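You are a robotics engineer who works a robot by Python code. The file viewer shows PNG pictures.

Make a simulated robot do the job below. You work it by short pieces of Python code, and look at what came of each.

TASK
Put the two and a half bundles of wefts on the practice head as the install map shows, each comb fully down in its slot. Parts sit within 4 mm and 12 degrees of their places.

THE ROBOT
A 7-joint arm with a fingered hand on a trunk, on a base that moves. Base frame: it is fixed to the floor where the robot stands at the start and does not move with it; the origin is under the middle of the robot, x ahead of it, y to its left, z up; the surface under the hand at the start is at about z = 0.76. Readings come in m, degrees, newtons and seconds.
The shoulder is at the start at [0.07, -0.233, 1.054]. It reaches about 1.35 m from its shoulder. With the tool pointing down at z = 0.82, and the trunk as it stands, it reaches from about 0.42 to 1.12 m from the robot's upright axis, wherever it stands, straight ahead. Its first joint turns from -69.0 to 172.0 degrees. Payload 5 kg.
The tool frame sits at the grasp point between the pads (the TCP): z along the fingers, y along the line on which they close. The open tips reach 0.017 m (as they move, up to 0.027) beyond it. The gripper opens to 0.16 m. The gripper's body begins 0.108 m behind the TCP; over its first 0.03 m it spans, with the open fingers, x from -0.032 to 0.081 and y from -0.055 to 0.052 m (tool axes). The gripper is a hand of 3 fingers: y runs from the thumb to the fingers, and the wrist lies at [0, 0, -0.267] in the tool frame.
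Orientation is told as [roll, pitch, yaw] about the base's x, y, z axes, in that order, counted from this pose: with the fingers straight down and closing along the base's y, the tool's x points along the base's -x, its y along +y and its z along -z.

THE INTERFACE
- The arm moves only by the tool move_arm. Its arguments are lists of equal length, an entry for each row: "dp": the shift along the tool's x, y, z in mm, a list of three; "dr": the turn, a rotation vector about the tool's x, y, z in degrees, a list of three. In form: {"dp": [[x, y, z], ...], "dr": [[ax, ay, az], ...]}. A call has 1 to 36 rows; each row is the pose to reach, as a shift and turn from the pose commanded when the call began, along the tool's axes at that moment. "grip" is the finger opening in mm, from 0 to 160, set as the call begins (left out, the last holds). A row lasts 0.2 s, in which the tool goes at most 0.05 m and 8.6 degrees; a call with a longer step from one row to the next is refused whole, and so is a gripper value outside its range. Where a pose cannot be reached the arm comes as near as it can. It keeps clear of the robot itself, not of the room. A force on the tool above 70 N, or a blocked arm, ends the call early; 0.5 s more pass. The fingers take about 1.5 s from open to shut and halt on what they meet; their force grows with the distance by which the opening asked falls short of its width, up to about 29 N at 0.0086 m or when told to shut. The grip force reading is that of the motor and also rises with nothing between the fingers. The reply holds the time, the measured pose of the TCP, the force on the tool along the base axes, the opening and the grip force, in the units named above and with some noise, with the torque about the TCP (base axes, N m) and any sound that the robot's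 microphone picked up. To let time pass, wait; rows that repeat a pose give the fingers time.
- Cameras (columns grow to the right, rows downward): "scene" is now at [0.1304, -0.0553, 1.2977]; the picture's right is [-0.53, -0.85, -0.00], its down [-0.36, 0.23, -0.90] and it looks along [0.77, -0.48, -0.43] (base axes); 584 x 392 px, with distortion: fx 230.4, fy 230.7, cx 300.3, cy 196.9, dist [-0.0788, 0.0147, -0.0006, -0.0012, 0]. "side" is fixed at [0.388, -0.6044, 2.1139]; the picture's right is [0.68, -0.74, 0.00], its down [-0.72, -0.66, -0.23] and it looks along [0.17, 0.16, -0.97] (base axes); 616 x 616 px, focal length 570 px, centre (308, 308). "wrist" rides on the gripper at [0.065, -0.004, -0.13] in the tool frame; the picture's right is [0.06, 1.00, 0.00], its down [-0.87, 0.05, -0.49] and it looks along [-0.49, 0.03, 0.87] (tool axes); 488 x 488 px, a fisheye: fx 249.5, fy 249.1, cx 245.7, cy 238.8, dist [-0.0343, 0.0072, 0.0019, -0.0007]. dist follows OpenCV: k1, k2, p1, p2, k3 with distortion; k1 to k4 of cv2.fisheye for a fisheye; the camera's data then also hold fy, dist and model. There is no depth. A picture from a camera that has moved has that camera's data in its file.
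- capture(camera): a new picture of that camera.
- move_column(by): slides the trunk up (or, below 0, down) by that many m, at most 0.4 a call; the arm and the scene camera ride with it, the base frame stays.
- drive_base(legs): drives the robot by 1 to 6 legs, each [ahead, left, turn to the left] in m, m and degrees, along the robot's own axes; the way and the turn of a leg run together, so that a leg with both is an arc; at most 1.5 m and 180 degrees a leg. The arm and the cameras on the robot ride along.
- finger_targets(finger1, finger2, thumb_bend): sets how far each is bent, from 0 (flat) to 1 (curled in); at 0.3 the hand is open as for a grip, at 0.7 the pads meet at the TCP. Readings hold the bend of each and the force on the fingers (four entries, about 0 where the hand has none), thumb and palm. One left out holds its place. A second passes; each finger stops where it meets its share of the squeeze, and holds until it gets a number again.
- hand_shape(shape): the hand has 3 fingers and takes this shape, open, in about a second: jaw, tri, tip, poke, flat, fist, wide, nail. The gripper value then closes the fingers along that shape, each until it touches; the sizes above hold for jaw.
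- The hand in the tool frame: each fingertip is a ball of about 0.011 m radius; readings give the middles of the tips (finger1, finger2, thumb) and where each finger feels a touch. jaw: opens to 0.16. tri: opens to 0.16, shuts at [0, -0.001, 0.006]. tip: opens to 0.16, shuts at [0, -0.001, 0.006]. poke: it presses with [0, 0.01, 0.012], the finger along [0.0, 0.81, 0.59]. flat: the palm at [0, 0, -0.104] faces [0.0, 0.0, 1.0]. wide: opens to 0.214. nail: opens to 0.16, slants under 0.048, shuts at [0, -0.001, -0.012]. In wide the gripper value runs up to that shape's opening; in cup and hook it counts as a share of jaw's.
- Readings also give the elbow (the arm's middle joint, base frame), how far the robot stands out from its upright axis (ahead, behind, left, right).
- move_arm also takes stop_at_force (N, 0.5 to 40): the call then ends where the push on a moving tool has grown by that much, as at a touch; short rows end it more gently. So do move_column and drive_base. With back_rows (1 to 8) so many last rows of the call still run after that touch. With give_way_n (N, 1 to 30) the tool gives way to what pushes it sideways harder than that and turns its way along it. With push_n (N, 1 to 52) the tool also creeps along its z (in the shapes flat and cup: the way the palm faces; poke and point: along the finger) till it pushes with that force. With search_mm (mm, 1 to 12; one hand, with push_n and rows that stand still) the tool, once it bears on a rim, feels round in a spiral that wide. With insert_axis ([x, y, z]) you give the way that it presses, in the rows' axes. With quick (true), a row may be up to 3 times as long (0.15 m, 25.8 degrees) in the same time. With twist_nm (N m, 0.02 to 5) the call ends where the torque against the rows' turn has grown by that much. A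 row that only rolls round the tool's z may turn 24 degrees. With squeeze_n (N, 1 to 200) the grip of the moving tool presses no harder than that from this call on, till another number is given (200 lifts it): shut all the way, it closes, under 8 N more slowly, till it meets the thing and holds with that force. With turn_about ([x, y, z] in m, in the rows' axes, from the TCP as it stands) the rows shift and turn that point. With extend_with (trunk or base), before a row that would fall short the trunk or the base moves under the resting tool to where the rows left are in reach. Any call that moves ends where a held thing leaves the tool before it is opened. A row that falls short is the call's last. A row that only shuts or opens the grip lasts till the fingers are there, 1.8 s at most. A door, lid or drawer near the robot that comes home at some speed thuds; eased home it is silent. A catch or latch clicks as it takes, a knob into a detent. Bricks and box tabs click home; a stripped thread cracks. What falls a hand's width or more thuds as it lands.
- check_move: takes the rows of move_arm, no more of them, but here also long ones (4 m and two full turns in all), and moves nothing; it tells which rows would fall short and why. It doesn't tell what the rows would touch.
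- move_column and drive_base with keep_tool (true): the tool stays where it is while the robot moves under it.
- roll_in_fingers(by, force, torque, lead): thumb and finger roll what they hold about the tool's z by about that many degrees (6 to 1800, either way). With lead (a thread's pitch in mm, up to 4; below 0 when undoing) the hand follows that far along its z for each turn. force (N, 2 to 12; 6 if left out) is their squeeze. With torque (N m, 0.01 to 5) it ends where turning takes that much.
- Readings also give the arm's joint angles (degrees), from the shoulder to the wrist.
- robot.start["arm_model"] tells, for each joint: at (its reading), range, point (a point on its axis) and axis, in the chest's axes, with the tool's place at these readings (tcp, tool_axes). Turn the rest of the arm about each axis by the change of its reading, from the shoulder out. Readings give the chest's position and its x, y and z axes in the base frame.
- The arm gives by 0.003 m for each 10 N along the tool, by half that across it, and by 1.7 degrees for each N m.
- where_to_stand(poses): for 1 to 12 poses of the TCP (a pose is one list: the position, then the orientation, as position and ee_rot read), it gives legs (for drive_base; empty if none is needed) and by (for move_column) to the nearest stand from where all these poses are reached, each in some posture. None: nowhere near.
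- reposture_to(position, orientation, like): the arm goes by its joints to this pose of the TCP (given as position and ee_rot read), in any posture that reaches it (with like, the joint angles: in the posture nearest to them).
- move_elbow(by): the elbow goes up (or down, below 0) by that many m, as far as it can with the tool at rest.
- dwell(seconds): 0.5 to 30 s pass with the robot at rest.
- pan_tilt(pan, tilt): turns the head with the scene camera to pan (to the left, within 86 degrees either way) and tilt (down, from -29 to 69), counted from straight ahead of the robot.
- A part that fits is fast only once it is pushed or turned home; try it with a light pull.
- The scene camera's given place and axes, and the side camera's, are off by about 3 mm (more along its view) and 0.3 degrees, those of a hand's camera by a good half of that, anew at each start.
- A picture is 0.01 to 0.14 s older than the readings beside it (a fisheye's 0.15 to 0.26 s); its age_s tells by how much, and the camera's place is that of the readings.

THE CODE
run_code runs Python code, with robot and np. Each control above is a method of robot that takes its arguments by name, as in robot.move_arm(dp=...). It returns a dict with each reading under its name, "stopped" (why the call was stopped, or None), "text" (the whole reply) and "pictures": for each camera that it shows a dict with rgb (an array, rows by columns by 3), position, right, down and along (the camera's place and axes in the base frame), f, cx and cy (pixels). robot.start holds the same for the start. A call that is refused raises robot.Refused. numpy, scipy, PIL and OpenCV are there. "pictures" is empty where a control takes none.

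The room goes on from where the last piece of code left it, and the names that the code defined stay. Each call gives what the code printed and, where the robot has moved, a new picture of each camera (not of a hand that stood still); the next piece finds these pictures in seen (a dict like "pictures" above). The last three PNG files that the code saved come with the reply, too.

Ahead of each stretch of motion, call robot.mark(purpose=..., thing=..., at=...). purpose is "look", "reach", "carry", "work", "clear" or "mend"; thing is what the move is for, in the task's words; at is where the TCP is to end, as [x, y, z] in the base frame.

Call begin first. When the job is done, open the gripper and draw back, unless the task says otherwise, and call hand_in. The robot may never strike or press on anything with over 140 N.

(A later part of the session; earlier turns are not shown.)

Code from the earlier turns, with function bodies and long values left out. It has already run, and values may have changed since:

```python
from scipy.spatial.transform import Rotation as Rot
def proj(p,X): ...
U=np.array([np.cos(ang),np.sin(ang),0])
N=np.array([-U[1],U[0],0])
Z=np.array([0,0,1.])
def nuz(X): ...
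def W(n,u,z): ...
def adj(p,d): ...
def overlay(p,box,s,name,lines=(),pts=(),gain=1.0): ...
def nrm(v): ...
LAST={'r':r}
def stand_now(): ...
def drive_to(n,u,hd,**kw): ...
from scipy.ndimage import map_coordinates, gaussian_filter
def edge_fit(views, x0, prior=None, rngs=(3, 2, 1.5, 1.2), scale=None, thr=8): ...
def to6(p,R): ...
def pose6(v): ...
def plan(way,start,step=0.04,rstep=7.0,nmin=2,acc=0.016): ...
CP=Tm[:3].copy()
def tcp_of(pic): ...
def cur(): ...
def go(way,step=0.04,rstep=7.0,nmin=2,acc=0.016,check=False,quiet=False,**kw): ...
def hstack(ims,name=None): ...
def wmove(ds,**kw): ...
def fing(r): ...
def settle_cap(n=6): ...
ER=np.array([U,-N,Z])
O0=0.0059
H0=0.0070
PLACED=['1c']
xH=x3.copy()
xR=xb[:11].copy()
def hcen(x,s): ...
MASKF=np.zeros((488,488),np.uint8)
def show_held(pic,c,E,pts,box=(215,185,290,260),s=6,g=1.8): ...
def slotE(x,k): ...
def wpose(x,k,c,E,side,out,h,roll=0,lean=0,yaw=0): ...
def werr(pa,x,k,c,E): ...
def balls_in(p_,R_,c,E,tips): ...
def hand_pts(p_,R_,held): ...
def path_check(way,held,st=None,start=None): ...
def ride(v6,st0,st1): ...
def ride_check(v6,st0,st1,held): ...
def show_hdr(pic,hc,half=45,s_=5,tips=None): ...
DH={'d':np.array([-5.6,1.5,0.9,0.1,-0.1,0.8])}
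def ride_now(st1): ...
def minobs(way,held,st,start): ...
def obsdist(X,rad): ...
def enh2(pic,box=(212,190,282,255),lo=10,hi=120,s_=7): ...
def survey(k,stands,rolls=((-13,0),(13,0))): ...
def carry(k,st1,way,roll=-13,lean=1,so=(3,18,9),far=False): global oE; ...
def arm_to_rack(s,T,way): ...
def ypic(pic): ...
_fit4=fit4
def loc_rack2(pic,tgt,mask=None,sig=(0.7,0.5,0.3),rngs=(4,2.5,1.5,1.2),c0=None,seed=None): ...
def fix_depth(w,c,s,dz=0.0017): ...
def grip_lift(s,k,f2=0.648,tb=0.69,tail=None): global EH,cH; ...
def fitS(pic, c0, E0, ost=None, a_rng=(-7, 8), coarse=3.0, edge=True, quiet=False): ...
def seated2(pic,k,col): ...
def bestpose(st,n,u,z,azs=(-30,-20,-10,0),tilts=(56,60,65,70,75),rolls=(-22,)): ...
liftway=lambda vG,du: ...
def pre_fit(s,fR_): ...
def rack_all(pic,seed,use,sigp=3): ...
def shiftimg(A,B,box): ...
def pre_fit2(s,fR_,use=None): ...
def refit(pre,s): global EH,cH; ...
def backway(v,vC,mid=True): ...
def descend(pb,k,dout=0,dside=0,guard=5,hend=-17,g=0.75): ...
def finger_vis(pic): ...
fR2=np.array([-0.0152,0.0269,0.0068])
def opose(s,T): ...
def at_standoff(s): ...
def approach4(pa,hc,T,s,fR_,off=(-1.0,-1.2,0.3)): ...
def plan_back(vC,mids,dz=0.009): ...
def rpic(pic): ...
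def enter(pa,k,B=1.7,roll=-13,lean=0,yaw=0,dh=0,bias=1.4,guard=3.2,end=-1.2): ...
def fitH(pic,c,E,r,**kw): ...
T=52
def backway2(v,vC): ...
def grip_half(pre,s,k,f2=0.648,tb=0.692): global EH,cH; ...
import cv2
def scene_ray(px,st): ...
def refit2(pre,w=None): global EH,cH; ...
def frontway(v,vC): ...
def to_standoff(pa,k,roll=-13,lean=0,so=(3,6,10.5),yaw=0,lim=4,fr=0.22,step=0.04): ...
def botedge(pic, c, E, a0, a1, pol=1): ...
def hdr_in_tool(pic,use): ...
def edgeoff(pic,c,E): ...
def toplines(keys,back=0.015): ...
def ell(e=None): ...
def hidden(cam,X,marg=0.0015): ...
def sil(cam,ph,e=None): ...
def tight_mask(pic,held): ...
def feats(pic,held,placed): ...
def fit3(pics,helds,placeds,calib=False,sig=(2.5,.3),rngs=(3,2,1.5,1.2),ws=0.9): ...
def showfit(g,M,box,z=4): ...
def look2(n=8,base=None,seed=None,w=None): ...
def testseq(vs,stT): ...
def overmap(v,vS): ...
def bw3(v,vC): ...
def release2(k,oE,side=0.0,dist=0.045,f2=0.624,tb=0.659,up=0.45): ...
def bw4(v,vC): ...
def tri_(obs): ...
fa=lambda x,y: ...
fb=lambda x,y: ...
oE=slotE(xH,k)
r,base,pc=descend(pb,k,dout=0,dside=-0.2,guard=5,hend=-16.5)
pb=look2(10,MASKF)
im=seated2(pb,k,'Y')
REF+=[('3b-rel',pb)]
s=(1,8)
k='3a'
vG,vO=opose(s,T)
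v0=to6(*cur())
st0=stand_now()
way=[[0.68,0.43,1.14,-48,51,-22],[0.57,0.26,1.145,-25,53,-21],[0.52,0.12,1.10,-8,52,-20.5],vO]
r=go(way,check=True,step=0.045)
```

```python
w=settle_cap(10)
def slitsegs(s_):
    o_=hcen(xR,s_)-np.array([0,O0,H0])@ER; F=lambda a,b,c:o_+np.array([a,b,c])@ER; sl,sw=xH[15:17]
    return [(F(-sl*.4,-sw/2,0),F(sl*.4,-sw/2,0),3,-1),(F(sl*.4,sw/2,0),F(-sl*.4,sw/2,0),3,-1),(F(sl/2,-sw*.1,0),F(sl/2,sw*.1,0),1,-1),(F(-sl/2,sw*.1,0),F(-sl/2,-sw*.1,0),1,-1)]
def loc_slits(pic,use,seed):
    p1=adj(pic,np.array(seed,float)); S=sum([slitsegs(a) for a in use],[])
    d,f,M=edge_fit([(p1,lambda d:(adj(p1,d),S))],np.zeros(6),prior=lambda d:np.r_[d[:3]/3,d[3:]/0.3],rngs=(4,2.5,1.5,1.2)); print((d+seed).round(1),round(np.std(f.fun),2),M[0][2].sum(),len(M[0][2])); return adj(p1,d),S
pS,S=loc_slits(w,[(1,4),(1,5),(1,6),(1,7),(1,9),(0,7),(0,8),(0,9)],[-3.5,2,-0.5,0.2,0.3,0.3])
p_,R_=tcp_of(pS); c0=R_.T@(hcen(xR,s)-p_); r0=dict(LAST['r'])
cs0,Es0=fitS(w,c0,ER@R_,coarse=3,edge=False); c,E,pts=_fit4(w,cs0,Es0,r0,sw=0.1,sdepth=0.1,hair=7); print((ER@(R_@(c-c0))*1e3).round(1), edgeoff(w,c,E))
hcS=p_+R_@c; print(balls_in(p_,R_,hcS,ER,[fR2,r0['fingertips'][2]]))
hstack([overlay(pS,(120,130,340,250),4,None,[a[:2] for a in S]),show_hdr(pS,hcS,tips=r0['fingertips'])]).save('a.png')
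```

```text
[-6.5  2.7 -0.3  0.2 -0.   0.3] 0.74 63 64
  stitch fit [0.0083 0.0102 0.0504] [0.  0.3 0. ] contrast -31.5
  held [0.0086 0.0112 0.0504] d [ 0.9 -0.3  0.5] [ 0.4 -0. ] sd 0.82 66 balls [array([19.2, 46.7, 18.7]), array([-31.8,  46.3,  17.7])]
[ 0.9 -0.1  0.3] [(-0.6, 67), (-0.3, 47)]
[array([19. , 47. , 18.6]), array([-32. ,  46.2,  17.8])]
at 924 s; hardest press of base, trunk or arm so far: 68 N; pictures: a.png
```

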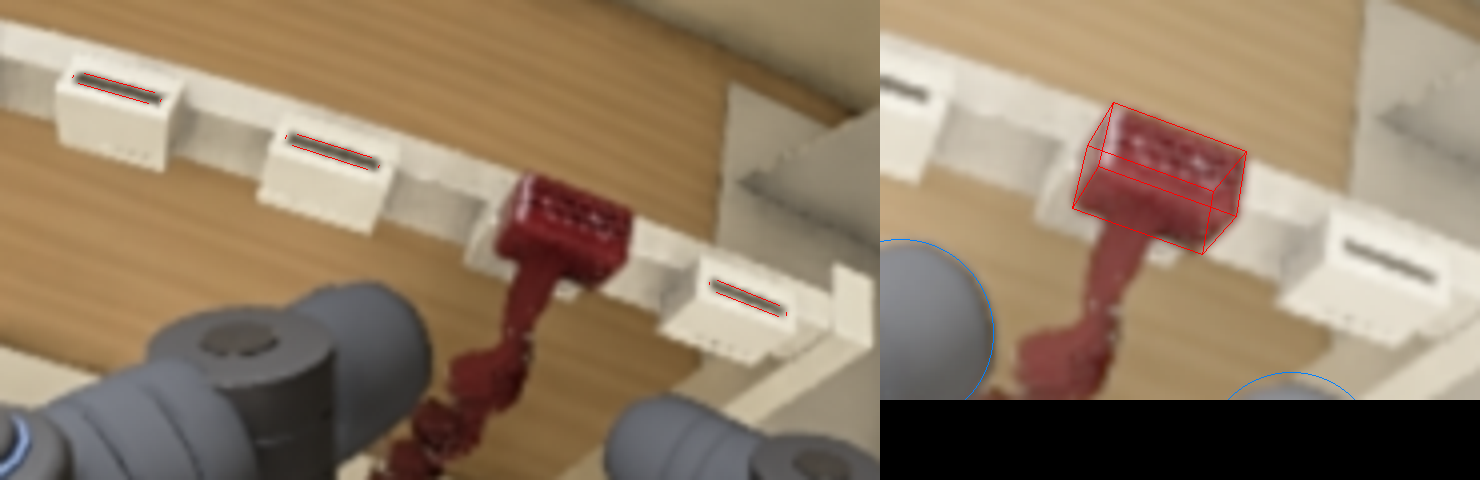

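```python
paR,hcR=pS,hcS
pre=approach4(pS,hcS,T,s,fR2,off=(-0.9,-2.0,-0.2))
pq,S=loc_slits(pre[0],[(1,5),(1,6),(0,7),(0,8)],[-6,2.5,-0.3,0.2,0,0.3]); p2,R2=tcp_of(pq); cW=R2.T@(hcS-p2); vd=nrm(pre[1]-CP); print(cW.round(4),pre[1].round(4),'depth',((cW-pre[1])@vd*1e3).round(1))
```

```text
t 925.3 nuz [0.5955 0.082  1.0434] F [0.0, -1.6, 0.8] w 0.1228 ff 0.5 q [1.3, 17.9, 32.8, 110.7, -34.5, -63.9, 107.6] stop None
  ff [0.0, 0.5, 0.1, 0.0, 1.0, 0.0]
  held [-0.0039  0.007   0.0087] d [ 0.2  1.4 -0.6] [-1.   0.1] sd 1.01 65 balls [array([21.4,  6.2,  2.9]), array([-29.6,   5.3,   2. ])]
  depth corrections [-0.2]
  held [-0.0038  0.007   0.0085] d [-0.  0.  0.] [-1.1  0.1] sd 0.97 64 balls [array([21.5,  6.1,  2.7]), array([-29.6,   5.2,   1.8])]
  balls [array([21.5,  6.1,  2.7]), array([-29.6,   5.2,   1.8])]
[-6.8  1.6  0.7  0.2 -0.1  0.3] 0.65 26 32
[-0.005   0.0076  0.0081] [-0.0038  0.007   0.0085] depth 0.3
at 925 s; hardest press of base, trunk or arm so far: 68 N; pictures: scene, wrist, side, a.png
```

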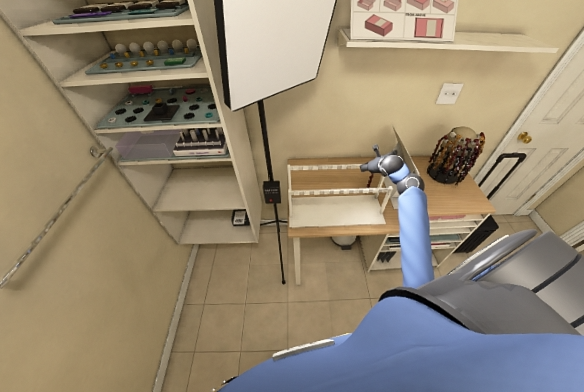

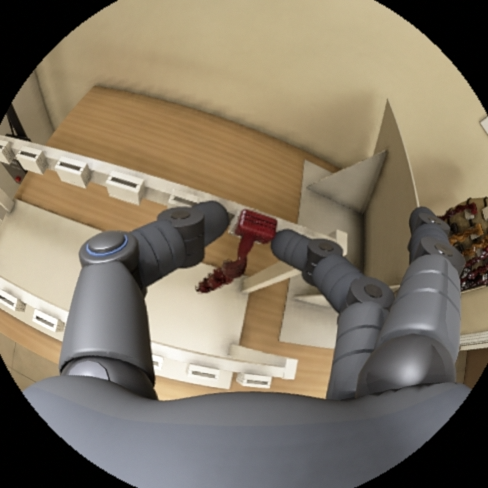

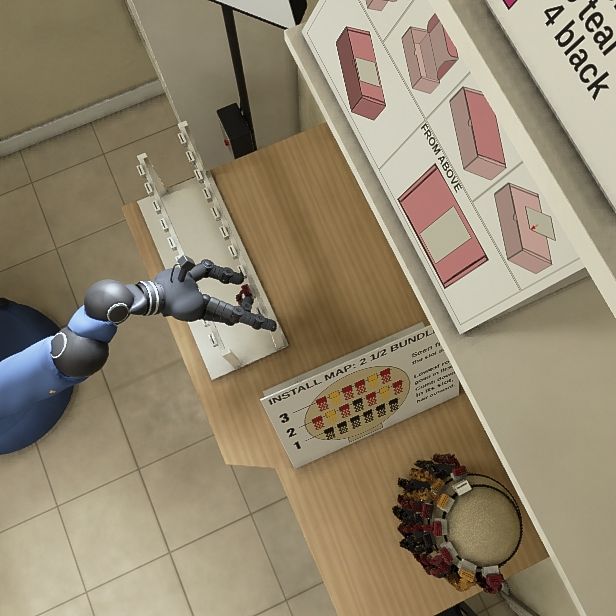

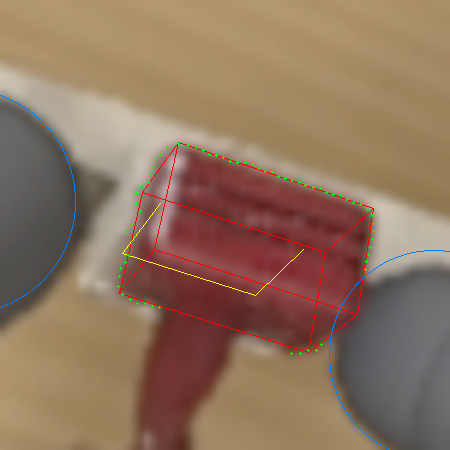

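```python
pre=(pre[0],pre[1]+nrm(pre[1]-CP)*0.0005,pre[2],pre[3]); cH,EH=pre[1],pre[2]
survey(k,[(0.0,-0.5,0),(0.0,-0.4,0),(0.0,-0.3,0),(-0.05,-0.35,0),(-0.1,-0.3,0),(0.05,-0.4,0),(-0.1,-0.2,0)],rolls=((10,-2),(-10,-2)))
for ro in (10,-10): print(ro,{a:round(b*1e3) for a,b in obsdist(*hand_pts(*pose6(wpose(xH,k,cH,EH,0,5,8,ro,-2)),False)).items()})
```

```text
10 -2 [  0.81    0.572   1.098 -82.692  49.682  -7.132]  52.3 h3c  |  12.5 h3b  |  27.2 3a   ||  45.9 h3c  |   3.7 3a   |   7.5 3a  
   (0.0, -0.5, 0)  24 wall110 |  28 wall112 |  10 wall112 |   7 shelf109
   (0.0, -0.4, 0)  14 rackB 80 |  19 rackB 96 |   2 wall112 |  17 shelf 89
   (0.0, -0.3, 0)  -2 rackB 60 |  -8 wall 85 | -23 shelf105 |  -8 shelf 73
   (-0.05, -0.35, 0)  10 rackB 92 |  13 rackB105 |  11 wall 44 |  12 shelf 82
   (-0.1, -0.3, 0)   7 wall 96 |   9 wall112 |  12 wall 38 |   9 shelf 78
   (0.05, -0.4, 0)  10 rackB 57 |  13 rackB 79 |  -6 wall112 |  11 shelf 85
   (-0.1, -0.2, 0)  -6 wall 84 | -16 wall 98 | -62 wall113 | -18 shelf 73
-10 -2 [  0.82    0.571   1.095 -99.088  51.062 -33.126]  77.2 h3c  |  18.4 h3b  |  21.6 3a   ||  45.9 h3c  |   3.7 3a   |   7.5 3a  
   (0.0, -0.5, 0)  13 wall 67 |  18 wall 78 |  19 wall 79 |   0 wall 79
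   (0.0, -0.4, 0)   3 wall 51 |   2 wall 63 |   4 wall-13 |   3 wall 76
   (0.0, -0.3, 0) -11 wall 40 | -25 wall 54 | -62 wall 71 | -34 shelf 81
   (-0.05, -0.35, 0)   1 wall 53 |  -1 wall 64 |  11 wall -7 |   0 wall 64
   (-0.1, -0.3, 0)   0 wall 58 |  -1 wall 67 |   9 wall -9 |   2 wall 40
   (0.05, -0.4, 0)   0 wall 43 |  -4 wall 50 |  -6 wall 21 |  -5 wall 79
   (-0.1, -0.2, 0) -14 wall 53 | -29 wall 65 | -70 wall 81 | -38 wall 79
10 {'rackF': 389, 'rackB': 293, 'map': 181, 'head': -8, 'wall': 86, 'shelf': 156, 'case': 417}
-10 {'rackF': 423, 'rackB': 324, 'map': 176, 'head': -12, 'wall': 70, 'shelf': 164, 'case': 420}
at 925 s; hardest press of base, trunk or arm so far: 68 N; pictures: none, as the robot has not moved
```

```python
st1=(0.03,-0.52,0,1.528); st0=stand_now(); v=to6(*cur())+[0,0,0.009,0,0,0]
v1=np.array([0.785,0.435,1.165,-76,52,-10]); vC=ride(v1,st1,st0); print(vC.round(3))
def bw5(v,vC):
    n,u,z,az,T_,ro=v
    return [[n,u,z+0.011,az,T_,ro],[n-0.012,u,z+0.04,az,T_+1,ro],[n-0.028,u+0.002,1.14,az-1,57,ro],[0.54,u+0.012,1.192,az-3,60,ro],[0.487,u+0.045,1.212,az-7,61,ro],[0.435,u+0.15,1.205,az-17,59,ro+1],[0.412,0.45,1.185,-45,55,-15],list(vC)]
way=bw5(v,vC); path_check(way,True,start=v); print(minobs(way,True,st0,v)); ride_check(vC,st0,st1,True)
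print(testseq(way,st0))
```

```text
[  0.405   0.692   1.165 -76.1    52.    -10.   ]
  hand {'rackF': 1, 'rackB': -12} arm [{}, {}, {}] margin [ 3. 10. -8. -7. -7.] best 11.0
{'rackF': [53, 50, 38, 26, 11, 1, 12, 12, 18, 41, 73, 108, 143, 180, 216, 253, 290, 319, 351, 378, 400, 411, 418, 421], 'rackB': [-12, -12, -12, -2, 13, 38, 70, 95, 113, 131, 151, 175, 201, 227, 243, 263, 287, 315, 346, 379, 404, 412, 417, 419]}
  ride hand {} arm {} ends [  0.785   0.435   1.165 -76.     52.    -10.   ]
every row is in reach
at 925 s; hardest press of base, trunk or arm so far: 68 N; pictures: scene, wrist, side
```

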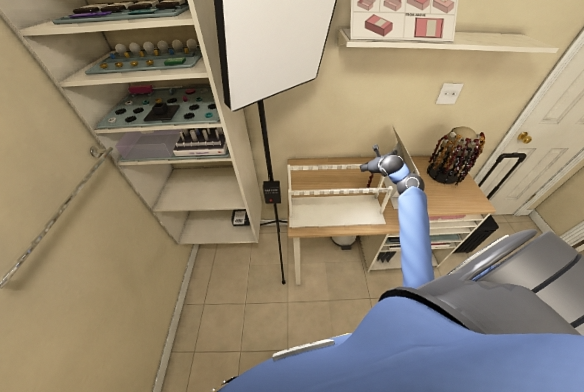

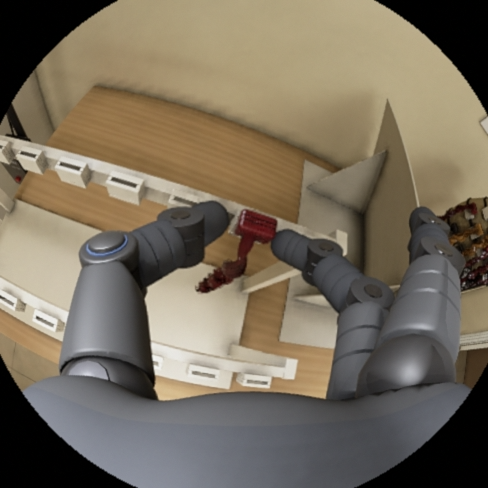

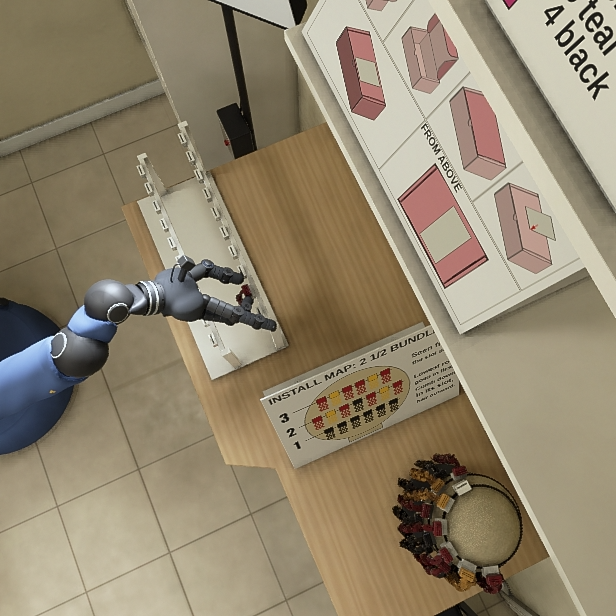

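```python
r=grip_half(pre,s,k,f2=0.647,tb=0.695)
r=go(bw5(to6(*cur()),vC),check=True,step=0.045,acc=0.013); fing(r)
assert r['stopped'] is None and min(r['finger forces'][1],r['finger forces'][4])>4
print(ride_now(st1), nuz(np.array(r['elbow'])))
w=refit2((pre[0],pre[1]-pre[2][0]*0.001,pre[2],pre[3])); print('rack',edgeoff(paR,cs0,Es0),'pre',edgeoff(*pre[:3]),'held',edgeoff(w,cH,EH))
```

```text
{'finger forces': [0.1, 5.7, 0.1, 0.0, 3.6, 0.0], 'fingertips': [[0.0158, 0.115, -0.007], [-0.015, 0.0247, 0.0067], [0.0001, -0.0155, 0.0068]]}
  F nuz [-1.5  2.2  1.1] mean [-1.3  2.3  1.6] [0.1, 0.63, 0.7]
t 927.7 nuz [0.5954 0.083  1.0511] F [1.8, -0.6, -3.1] w 0.1167 ff 4.4 q [2.0, 17.5, 33.7, 111.2, -36.5, -64.6, 108.3] stop None
    {'finger forces': [0.0, 3.8, 0.1, 0.0, 3.8, 0.0], 'fingertips': [[0.0158, 0.115, -0.007], [-0.015, 0.0247, 0.0067], [-0.0004, -0.0149, 0.0071]]}
  F nuz [ 1.9 -0.2 -3.1]
Traceback (most recent call last):
  File "code437", line 1, in <module>
    r=grip_half(pre,s,k,f2=0.647,tb=0.695)
  File "code348", line 10, in grip_half
    if Fw[2]<-2.5: raise RuntimeError('jam')
                   ^^^^^^^^^^^^^^^^^^^^^^^^^
RuntimeError: jam
at 928 s; hardest press of base, trunk or arm so far: 68 N; pictures: scene, wrist, side
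```

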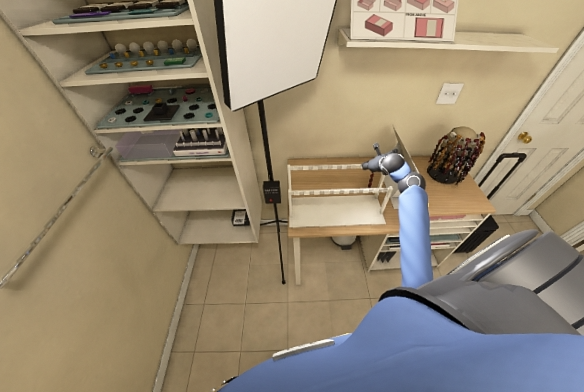

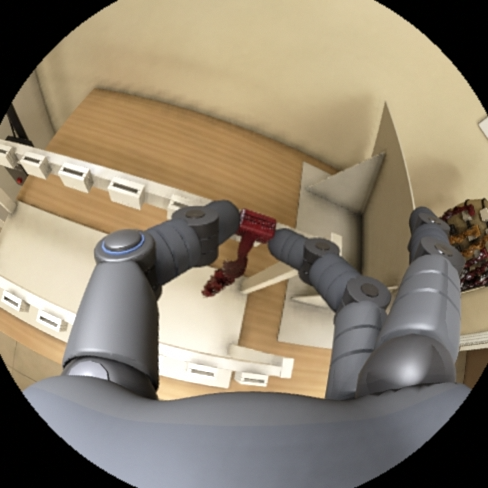

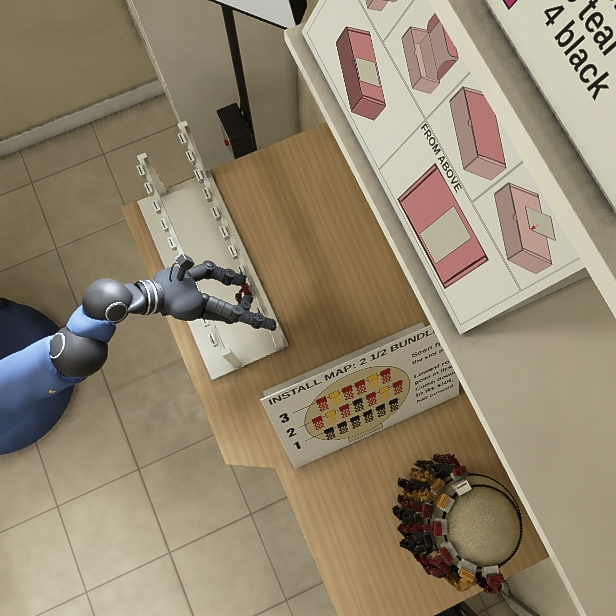

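```python
w=refit2((pre[0],pre[1]-pre[2][0]*0.001,pre[2],pre[3])); print('rack',edgeoff(paR,cs0,Es0),'pre',edgeoff(*pre[:3]),'held',edgeoff(w,cH,EH)); print(LAST['r'].get('touch'))
```

```text
stitch fit [-0.0043  0.0074  0.0089] [0.   0.15 0.4 ] contrast -28.1
  held [-0.0039  0.0065  0.0091] d [-1.  -0.3 -0.1] [0.3 0. ] sd 0.81 43 balls [array([19.7,  6.6,  3.1]), array([-22.4,   3.8,   2.7])]
  held [-0.0039  0.0065  0.0091] d [-0.  0.  0.] [0.2 0. ] sd 0.8 43 balls [array([19.8,  6.5,  3.1]), array([-22.4,   3.9,   2.6])]
rack [(-0.5, 68), (-0.4, 62)] pre [(-0.6, 62), (0.0, 39)] held [(0.1, 67), (-0.1, 53)]
[None, [-0.0131, 0.0173, 0.0073], [-0.0027, -0.0054, 0.007]]
at 929 s; hardest press of base, trunk or arm so far: 68 N; pictures: a.png, b.png
```

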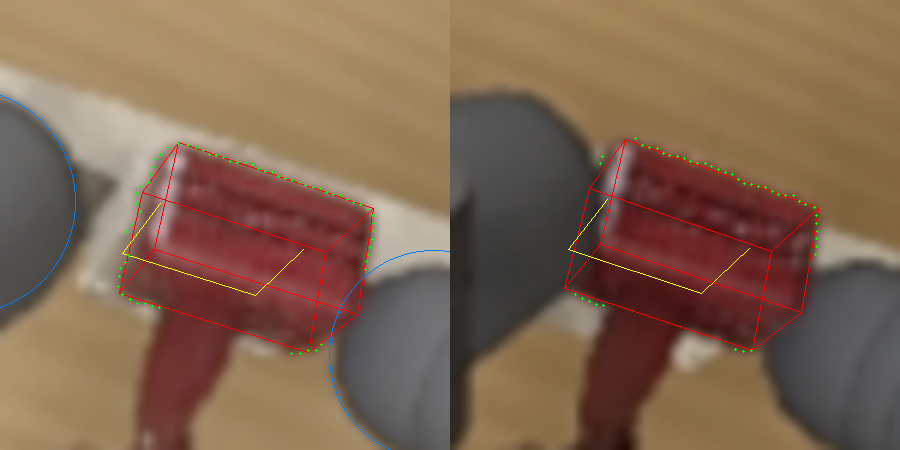

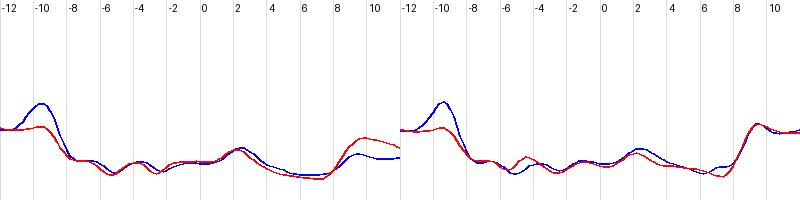

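```python
r=robot.finger_targets(finger2=0.655,thumb_bend=0.704); LAST['r']=r; fing(r); Fw=np.array(r.get('mean force') or r['wrist_force']); print(np.round([Fw@N,Fw@U,Fw[2]],1),r['bend'])
assert min(r['finger forces'][1],r['finger forces'][4])>3
dn_=float(np.clip(0.4*(Fw@N),-1.3,1.3)); du_=float(np.clip(0.3*(Fw@U),-1.3,1.3)); print(dn_,du_)
r=wmove([(N*dn_+U*du_+Z*h)*1e-3 for h in (0.2,2,4)]); fing(r); Fw=np.array(r['wrist_force']); print(np.round([Fw@N,Fw@U,Fw[2]],1))
w=refit2((pre[0],pre[1]-pre[2][0]*0.0015,pre[2],pre[3])); print('held',edgeoff(w,cH,EH))
```

```text
{'finger forces': [0.0, 12.2, 0.0, 0.0, 10.9, 0.0], 'fingertips': [[0.0158, 0.115, -0.007], [-0.0151, 0.0261, 0.0079], [0.0005, -0.0121, 0.0039]]}
[ 0.7  1.  -0.5] [0.1, 0.62, 0.69]
0.28446644652712305 0.3002762860269358
t 931.0 nuz [0.5945 0.0838 1.0562] F [-0.5, -0.9, -0.5] w 0.1133 ff 10.8 q [2.5, 17.4, 34.0, 111.5, -37.3, -65.2, 108.6] stop None
    {'finger forces': [0.0, 11.0, 0.0, 0.0, 10.4, 0.1], 'fingertips': [[0.0158, 0.115, -0.007], [-0.0151, 0.0261, 0.0079], [0.0005, -0.0121, 0.0039]]}
[-0.1  1.  -0.5]
  stitch fit [-0.0041  0.007   0.0089] [0.  0.1 1.9] contrast -26.4
  held [-0.0037  0.0069  0.0091] d [-0.2 -0.4  0.2] [-0.6  0. ] sd 1.03 38 balls [array([20.8,  5.5,  2.4]), array([-20.5,   5.6,   5.7])]
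  held [-0.0036  0.0069  0.0091] d [-0.  0.  0.] [0. 0.] sd 1.05 38 balls [array([20.9,  5.5,  2.4]), array([-20.4,   5.7,   5.7])]
held [(0.3, 48), (-0.1, 54)]
at 933 s; hardest press of base, trunk or arm so far: 68 N; pictures: scene, wrist, side, a.png, b.png
```

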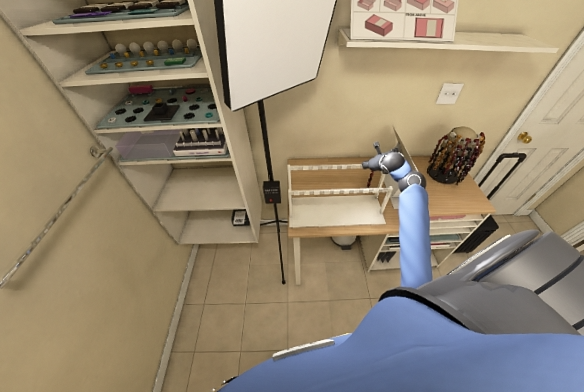

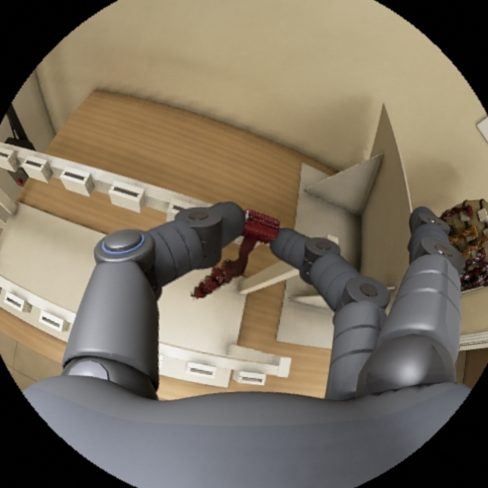

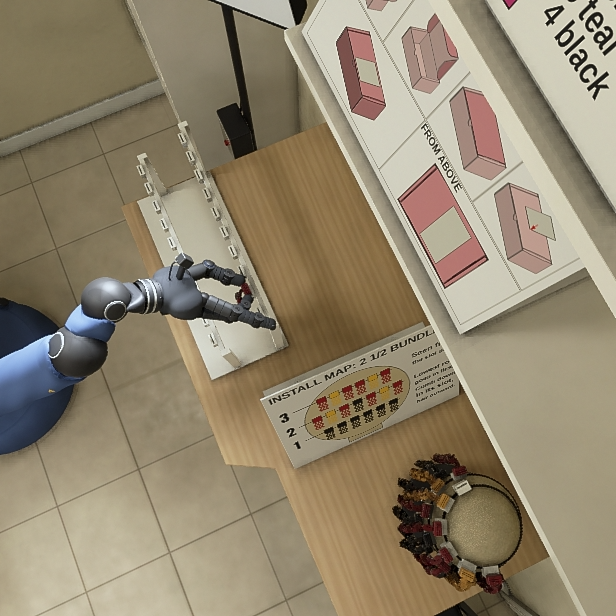

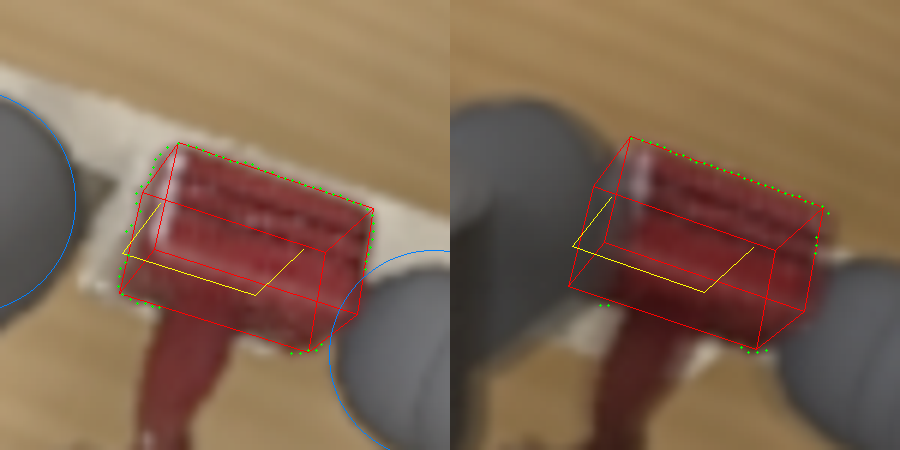

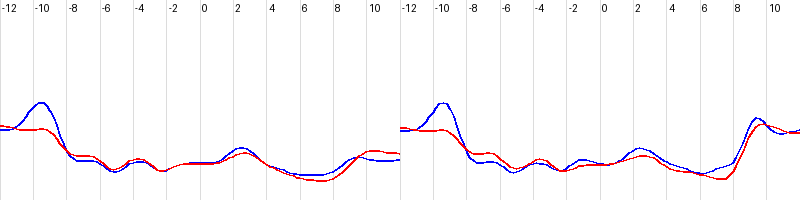

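```python
w=refit2((pre[0],pre[1]+pre[2][0]*0.0005,pre[2],pre[3])); print('held',edgeoff(w,cH,EH)); c_a,E_a=cH,EH
assert abs((cH-pre[1])@pre[2][1])<0.0015
r=go(bw5(to6(*cur())-[0,0,0.003,0,0,0],vC),check=True,step=0.045,acc=0.013); fing(r)
assert r['stopped'] is None and min(r['finger forces'][1],r['finger forces'][4])>4
print(ride_now(st1), nuz(np.array(r['elbow'])))
w=refit2((pre[0],c_a-E_a[0]*0.0015,E_a,pre[3])); print('held',edgeoff(w,cH,EH))
```

```text
stitch fit [-0.0046  0.0089  0.009 ] [0. 0. 2.] contrast -40.0
  held [-0.0047  0.0109  0.0088] d [ 1.9 -0.2  0.7] [-0.8 -0. ] sd 1.15 33 balls [array([16.8,  5.4,  1.9]), array([-24.5,   5.5,   5.2])]
  held [-0.0047  0.011   0.0088] d [0.1 0.  0. ] [-0. -0.] sd 1.04 31 balls [array([16.7,  5.4,  1.8]), array([-24.7,   5.4,   5.1])]
held [(0.2, 13), (-0.7, 61)]
t 939.3 nuz [0.4023 0.6935 1.1638] F [0.6, 0.1, 0.2] w 0.1133 ff 11.8 q [-20.5, 45.6, 55.9, 92.6, -12.6, -84.2, 148.6] stop None
   rows 23 err [-2.3  2.3 -2.  -0.1 -0.1  0.3]
    {'finger forces': [0.0, 12.1, 0.1, 0.0, 12.0, 0.0], 'fingertips': [[0.0158, 0.115, -0.007], [-0.0151, 0.0261, 0.0079], [-0.0007, -0.0112, 0.0034]]}
  ride arm (real elbow) {}
0.10990858401947501 [-0.129   0.3563  1.171 ]
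  stitch fit [-0.0042  0.0112  0.009 ] [ 0.  -0.5  3.5] contrast -54.5
  held [-0.0051  0.0109  0.0086] d [ 0.   0.9 -0.4] [13.2 -0. ] sd 1.44 15 balls [array([16.9,  0.5,  4.5]), array([-21.8,  11.3,   2.8])]
  held [-0.0056  0.0106  0.0083] d [ 0.1  0.6 -0.2] [-7. -0.] sd 1.18 14 balls [array([16.9,  1.8,  3.8]), array([-22.7,   8.5,   3.9])]
held [(1.9, 9), (1.2, 60)]
at 940 s; hardest press of base, trunk or arm so far: 68 N; pictures: scene, wrist, side, a.png, b.png
```

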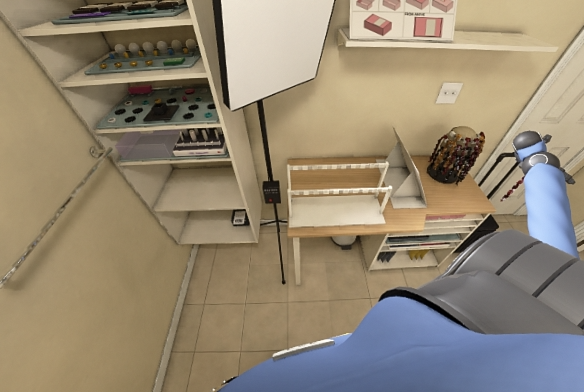

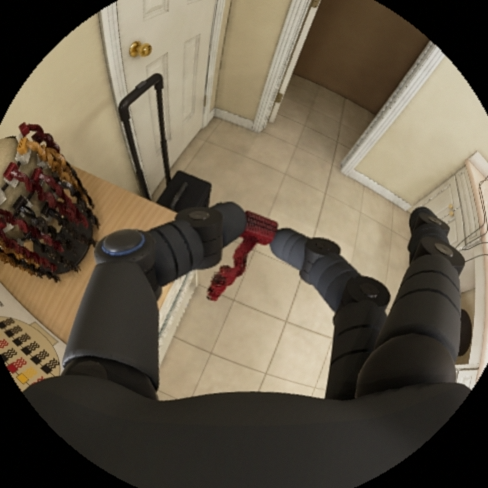

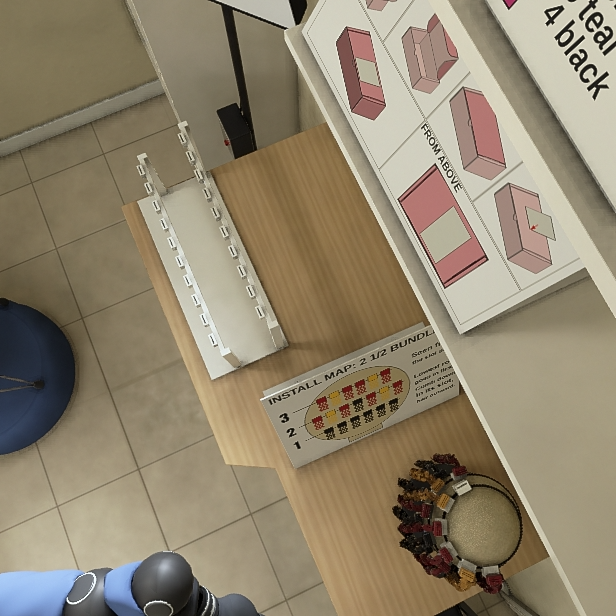

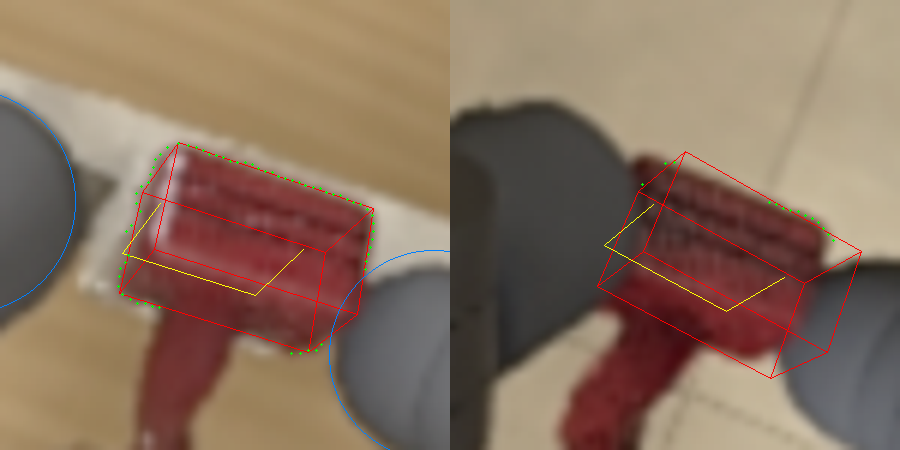

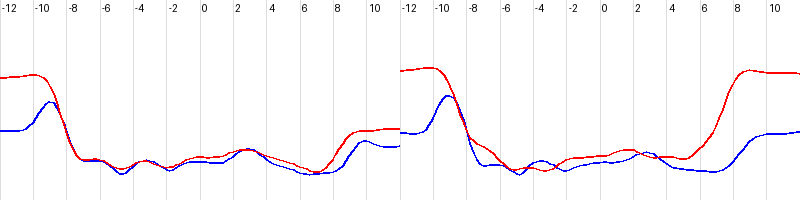

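```python
wa,ca,Ea,im=pre; vd=nrm(ca-CP); r=LAST['r']
c1=ca+Ea[0]*0.0008+Ea[1]*0.0010; E1=Ea@Rot.from_rotvec(np.radians(2.5*vd)).as_matrix().T
cs,Es=fitS(w,c1,E1,coarse=1.3,edge=False)
c,E,pts=_fit4(w,cs,Es,r,sw=0.1,sdepth=0.1,hair=8); c,E,pts=_fit4(w,c,E,r,sw=0.1,sdepth=0.1,rngs=(2,1.2),hair=8); print(edgeoff(w,c,E))
cH,EH=c,E
hstack([show_held(w,c,E,pts,g=1.4),enh2(w,hi=160)]).save('a.png')
```

```text
stitch fit [-0.0054  0.0074  0.0079] [ 0.    0.65 -0.5 ] contrast -33.5
  held [-0.0049  0.0075  0.0082] d [-0.1 -0.6  0.2] [ 0.6 -0. ] sd 0.75 41 balls [array([20. ,  3.7,  2.9]), array([-20.1,   5.6,   5.4])]
  held [-0.0049  0.0075  0.0082] d [-0. -0. -0.] [ 0. -0.] sd 0.71 42 balls [array([20. ,  3.7,  2.9]), array([-20.1,   5.6,   5.4])]
[(-0.3, 67), (-0.5, 88)]
at 940 s; hardest press of base, trunk or arm so far: 68 N; pictures: a.png
```

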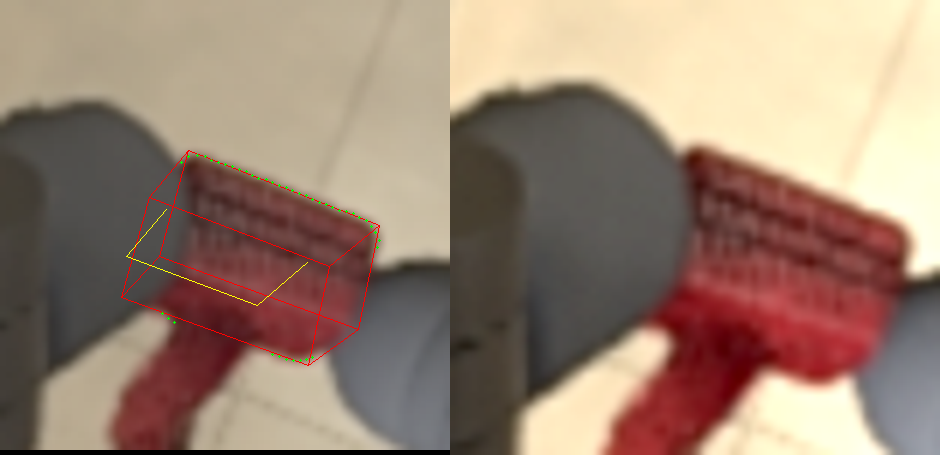

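```python
oE=slotE(xH,k); ride_check(to6(*cur()),stand_now(),st1,True)
r=drive_to(*st1[:3]); fing(r)
pa=look2(seed=[-5,3,-0.3,-0.2,0.1,0.7]); print(werr(pa,xH,k,cH,EH)); REF+=[('3a-mid',pa)]
hstack([show_held(pa,cH,EH,np.zeros((0,2)),g=1.5),showfit(*DH['fit'],np.array((170,50,350,220)),3)]).save('a.png')
```

```text
ride hand {} arm {} ends [  0.784   0.437   1.163 -75.879  51.86   -9.562]
t 942.8 nuz [0.783  0.4378 1.1638] F [0.6, -0.4, -0.8] w 0.1133 ff 11.7 q [-20.6, 45.5, 56.1, 92.5, -12.6, -84.1, 148.4] stop None
stand [ 0.034 -0.523 -0.2    1.527]
    {'finger forces': [0.1, 12.1, 0.1, 0.0, 12.0, 0.1], 'fingertips': [[0.0158, 0.115, -0.007], [-0.0151, 0.0261, 0.0079], [-0.0007, -0.0112, 0.0034]]}
  head [-3.7  3.2 -2.3 -0.3  0.1  0.8] step [ 1.3  0.2 -2. ] 0.28 56 62
[ 24.6 135.6  64.    9.2   0.5   6.7]
at 944 s; hardest press of base, trunk or arm so far: 68 N; pictures: scene, wrist, side, a.png
```

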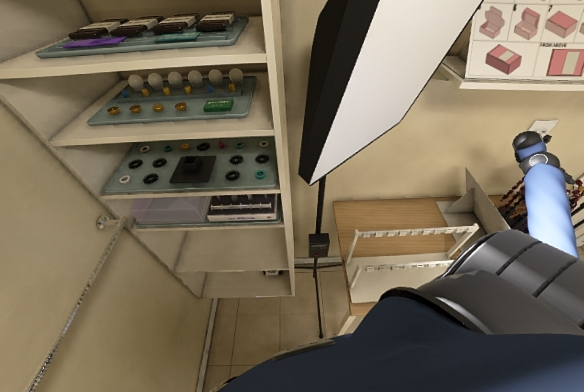

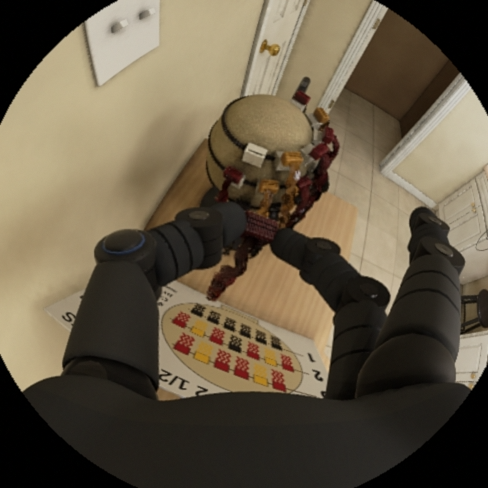

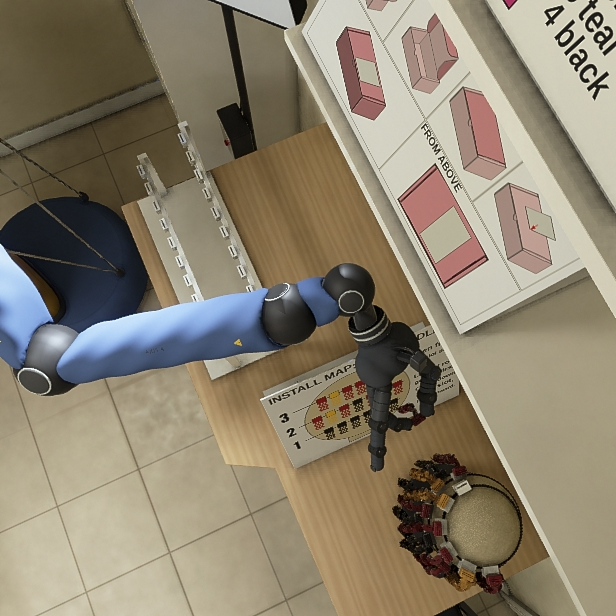

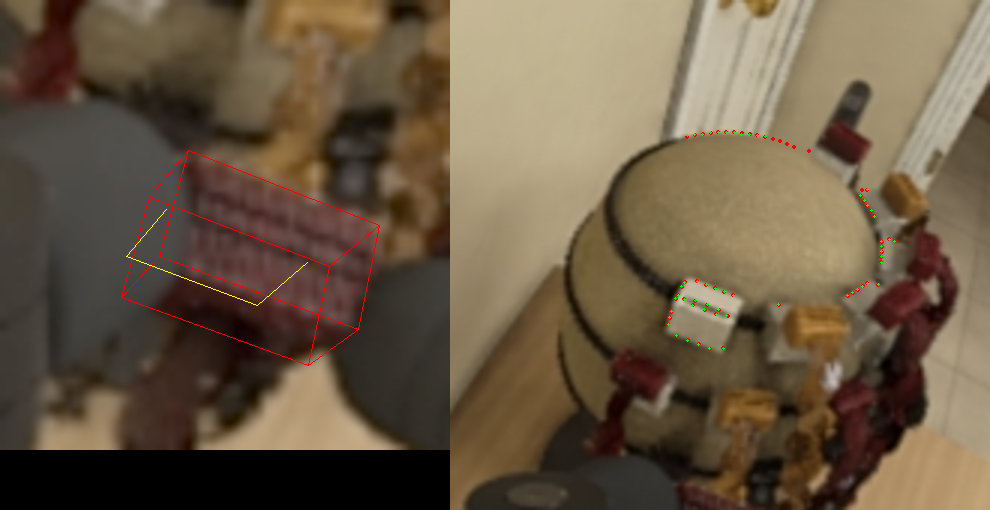

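```python
pa=to_standoff(pa,k,roll=10,lean=-1,so=(0.5,7,11)); REF+=[('3a-so',pa)]
c,E,pts=_fit4(pa,cH,EH,LAST['r'],sw=0.1,sdepth=0.1,rngs=(2,1.2),hair=8); print(werr(pa,xH,k,c,E),edgeoff(pa,c,E))
hstack([show_held(pa,c,E,pts),showfit(*DH['fit'],np.array((180,75,380,260)),3)]).save('a.png')
```

```text
clear (np.float64(14.9), '2:h3b')
  arm  20 rackB 76 |  31 rackB107 |  -7 shelf122 |   7 shelf 88
  hand {'head': -10}
t 945.9 nuz [0.8145 0.5668 1.1096] F [-0.1, 0.2, 0.0] w 0.1133 ff 12.1 q [-13.9, 53.7, 50.7, 67.6, -6.5, -73.3, 147.0] stop None
    {'finger forces': [0.0, 11.9, 0.0, 0.0, 12.0, 0.0], 'fingertips': [[0.0158, 0.115, -0.007], [-0.0151, 0.0261, 0.0079], [-0.0007, -0.0112, 0.0034]]}
  head [-5.4  0.3 -4.5 -0.4  0.2  0.5] step [-1.6 -2.9 -2.1] 0.59 39 44
[ 0.8  5.  10.2  9.8 -1.1 -0.1]
  stitch fit [-0.0054  0.0073  0.0079] [ 0.   0.6 -0.3] contrast -37.8
[ 0.8  5.5 10.   9.7 -1.1  0.1]
  held [-0.0051  0.0079  0.008 ] d [0.5 0.2 0. ] [-1.5 -0. ] sd 0.97 36 balls [array([19.5,  4. ,  2.6]), array([-20.6,   5. ,   5.6])]
[ 1.4  5.3 10.1  9.2 -1.3  1.2] [(-0.4, 49), (-0.6, 48)]
at 946 s; hardest press of base, trunk or arm so far: 68 N; pictures: scene, wrist, side, a.png
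```

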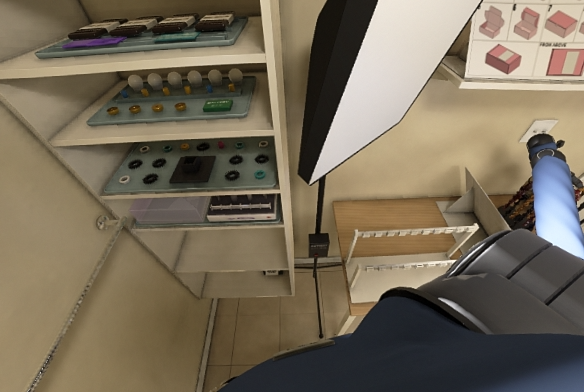

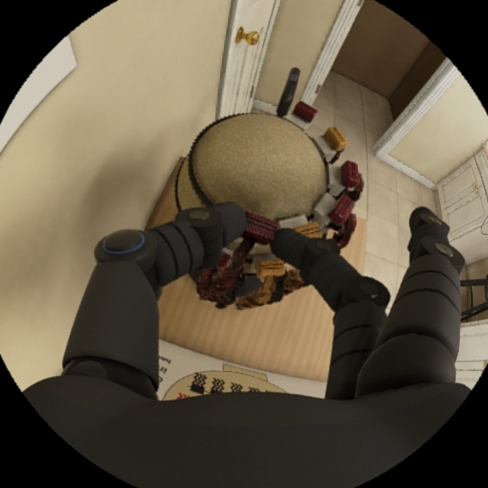

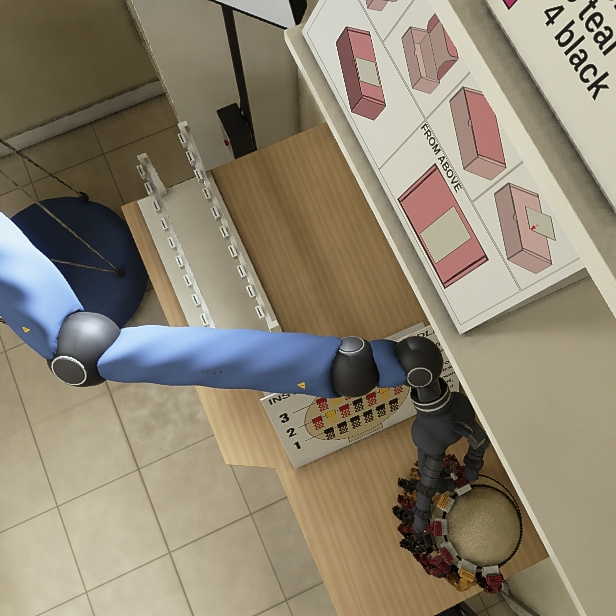

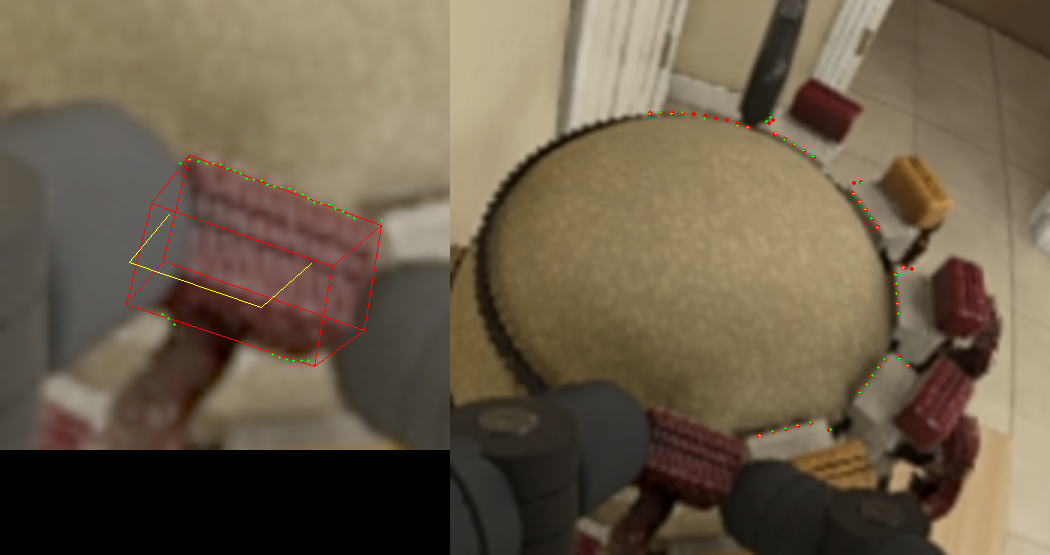

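```python
def dog(p): g=p['rgb'].astype(float).mean(2); g=np.log(g+10); return gaussian_filter(g,0.6)-gaussian_filter(g,2.5)
def onell(x,y):
    c,S=ell(); return np.stack([x+c[0],y+c[1],c[2]+S[2]*np.sqrt(np.clip(1-(x*x+y*y)/S[0]**2,0,1))],-1)
def texmatch(new,ref,rng=7,half=0.007,step=0.0005):
    A,B=dog(new),dog(ref); out=[]; n=int(half/step); c,S=ell()
    mN=tight_mask(new,(cH,EH))[0]; mR=tight_mask(ref,(cH,EH))[0]
    for x in np.arange(-0.045,0.046,0.011):
        for y in np.arange(-0.045,0.046,0.011):
            if np.hypot(x,y)>0.047: continue
            g=np.arange(-n-rng,n+rng+1)*step; X=onell(*np.meshgrid(x+g,y+g,indexing='ij')); X0=onell(np.array(x),np.array(y)); nv=nrm((X0-c)/S**2)
            if min(nv@nrm(new['position']-X0),nv@nrm(ref['position']-X0))<0.45: continue
            a=proj(new,X.reshape(-1,3)); b=proj(ref,X[rng:-rng,rng:-rng].reshape(-1,3))
            if mN[a[:,1].astype(int),a[:,0].astype(int)].any() or mR[b[:,1].astype(int),b[:,0].astype(int)].any(): continue
            Ia=map_coordinates(A,[a[:,1],a[:,0]],order=3).reshape(X.shape[:2]).astype(np.float32); Ib=map_coordinates(B,[b[:,1],b[:,0]],order=3).reshape(2*n+1,2*n+1).astype(np.float32)
            Ia=np.clip(Ia,-0.03,0.03); Ib=np.clip(Ib,-0.03,0.03)
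            R_=cv2.matchTemplate(Ia,Ib,cv2.TM_CCOEFF_NORMED); i,j=np.unravel_index(R_.argmax(),R_.shape)
            if not(0<i<2*rng and 0<j<2*rng): continue
            di=0.5*(R_[i-1,j]-R_[i+1,j])/(R_[i-1,j]-2*R_[i,j]+R_[i+1,j]); dj=0.5*(R_[i,j-1]-R_[i,j+1])/(R_[i,j-1]-2*R_[i,j]+R_[i,j+1])
            dx,dy=(i+di-rng)*step,(j+dj-rng)*step
            out.append((X0,proj(new,onell(np.array(x+dx),np.array(y+dy)))[0],R_[i,j],dx,dy))
    return out
RD=dict(REF)
for a,b in [('3b-so','3b-rel'),('3b-so','3c-so'),('3a-so','3b-so'),('3a-so','3b-seat'),('3a-so','3b-rel'),('3a-so','3a-mid'),('3a-so','3c-so')]:
    m=texmatch(RD[a],RD[b]); g=[q for q in m if q[2]>0.5]; D=np.array([q[3:] for q in g])*1e3
    print(a,b,len(m),len(g),np.round(np.mean([q[2] for q in m]),2),np.median(D,0).round(2) if len(g) else None,D.std(0).round(2) if len(g) else None)
```

```text
3b-so 3b-rel 29 29 0.89 [0.17 0.04] [0.11 0.08]
3b-so 3c-so 28 28 0.86 [0.33 0.1 ] [0.15 0.08]
3a-so 3b-so 36 36 0.88 [-0.41  0.29] [0.19 0.35]
3a-so 3b-seat 34 34 0.88 [-0.38  0.27] [0.2  0.26]
3a-so 3b-rel 31 31 0.88 [-0.19  0.32] [0.22 0.2 ]
3a-so 3a-mid 32 29 0.62 [-0.63  0.3 ] [0.26 0.35]
3a-so 3c-so 31 31 0.84 [-0.07  0.4 ] [0.25 0.23]
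at 946 s; hardest press of base, trunk or arm so far: 68 N; pictures: none, as the robot has not moved
```

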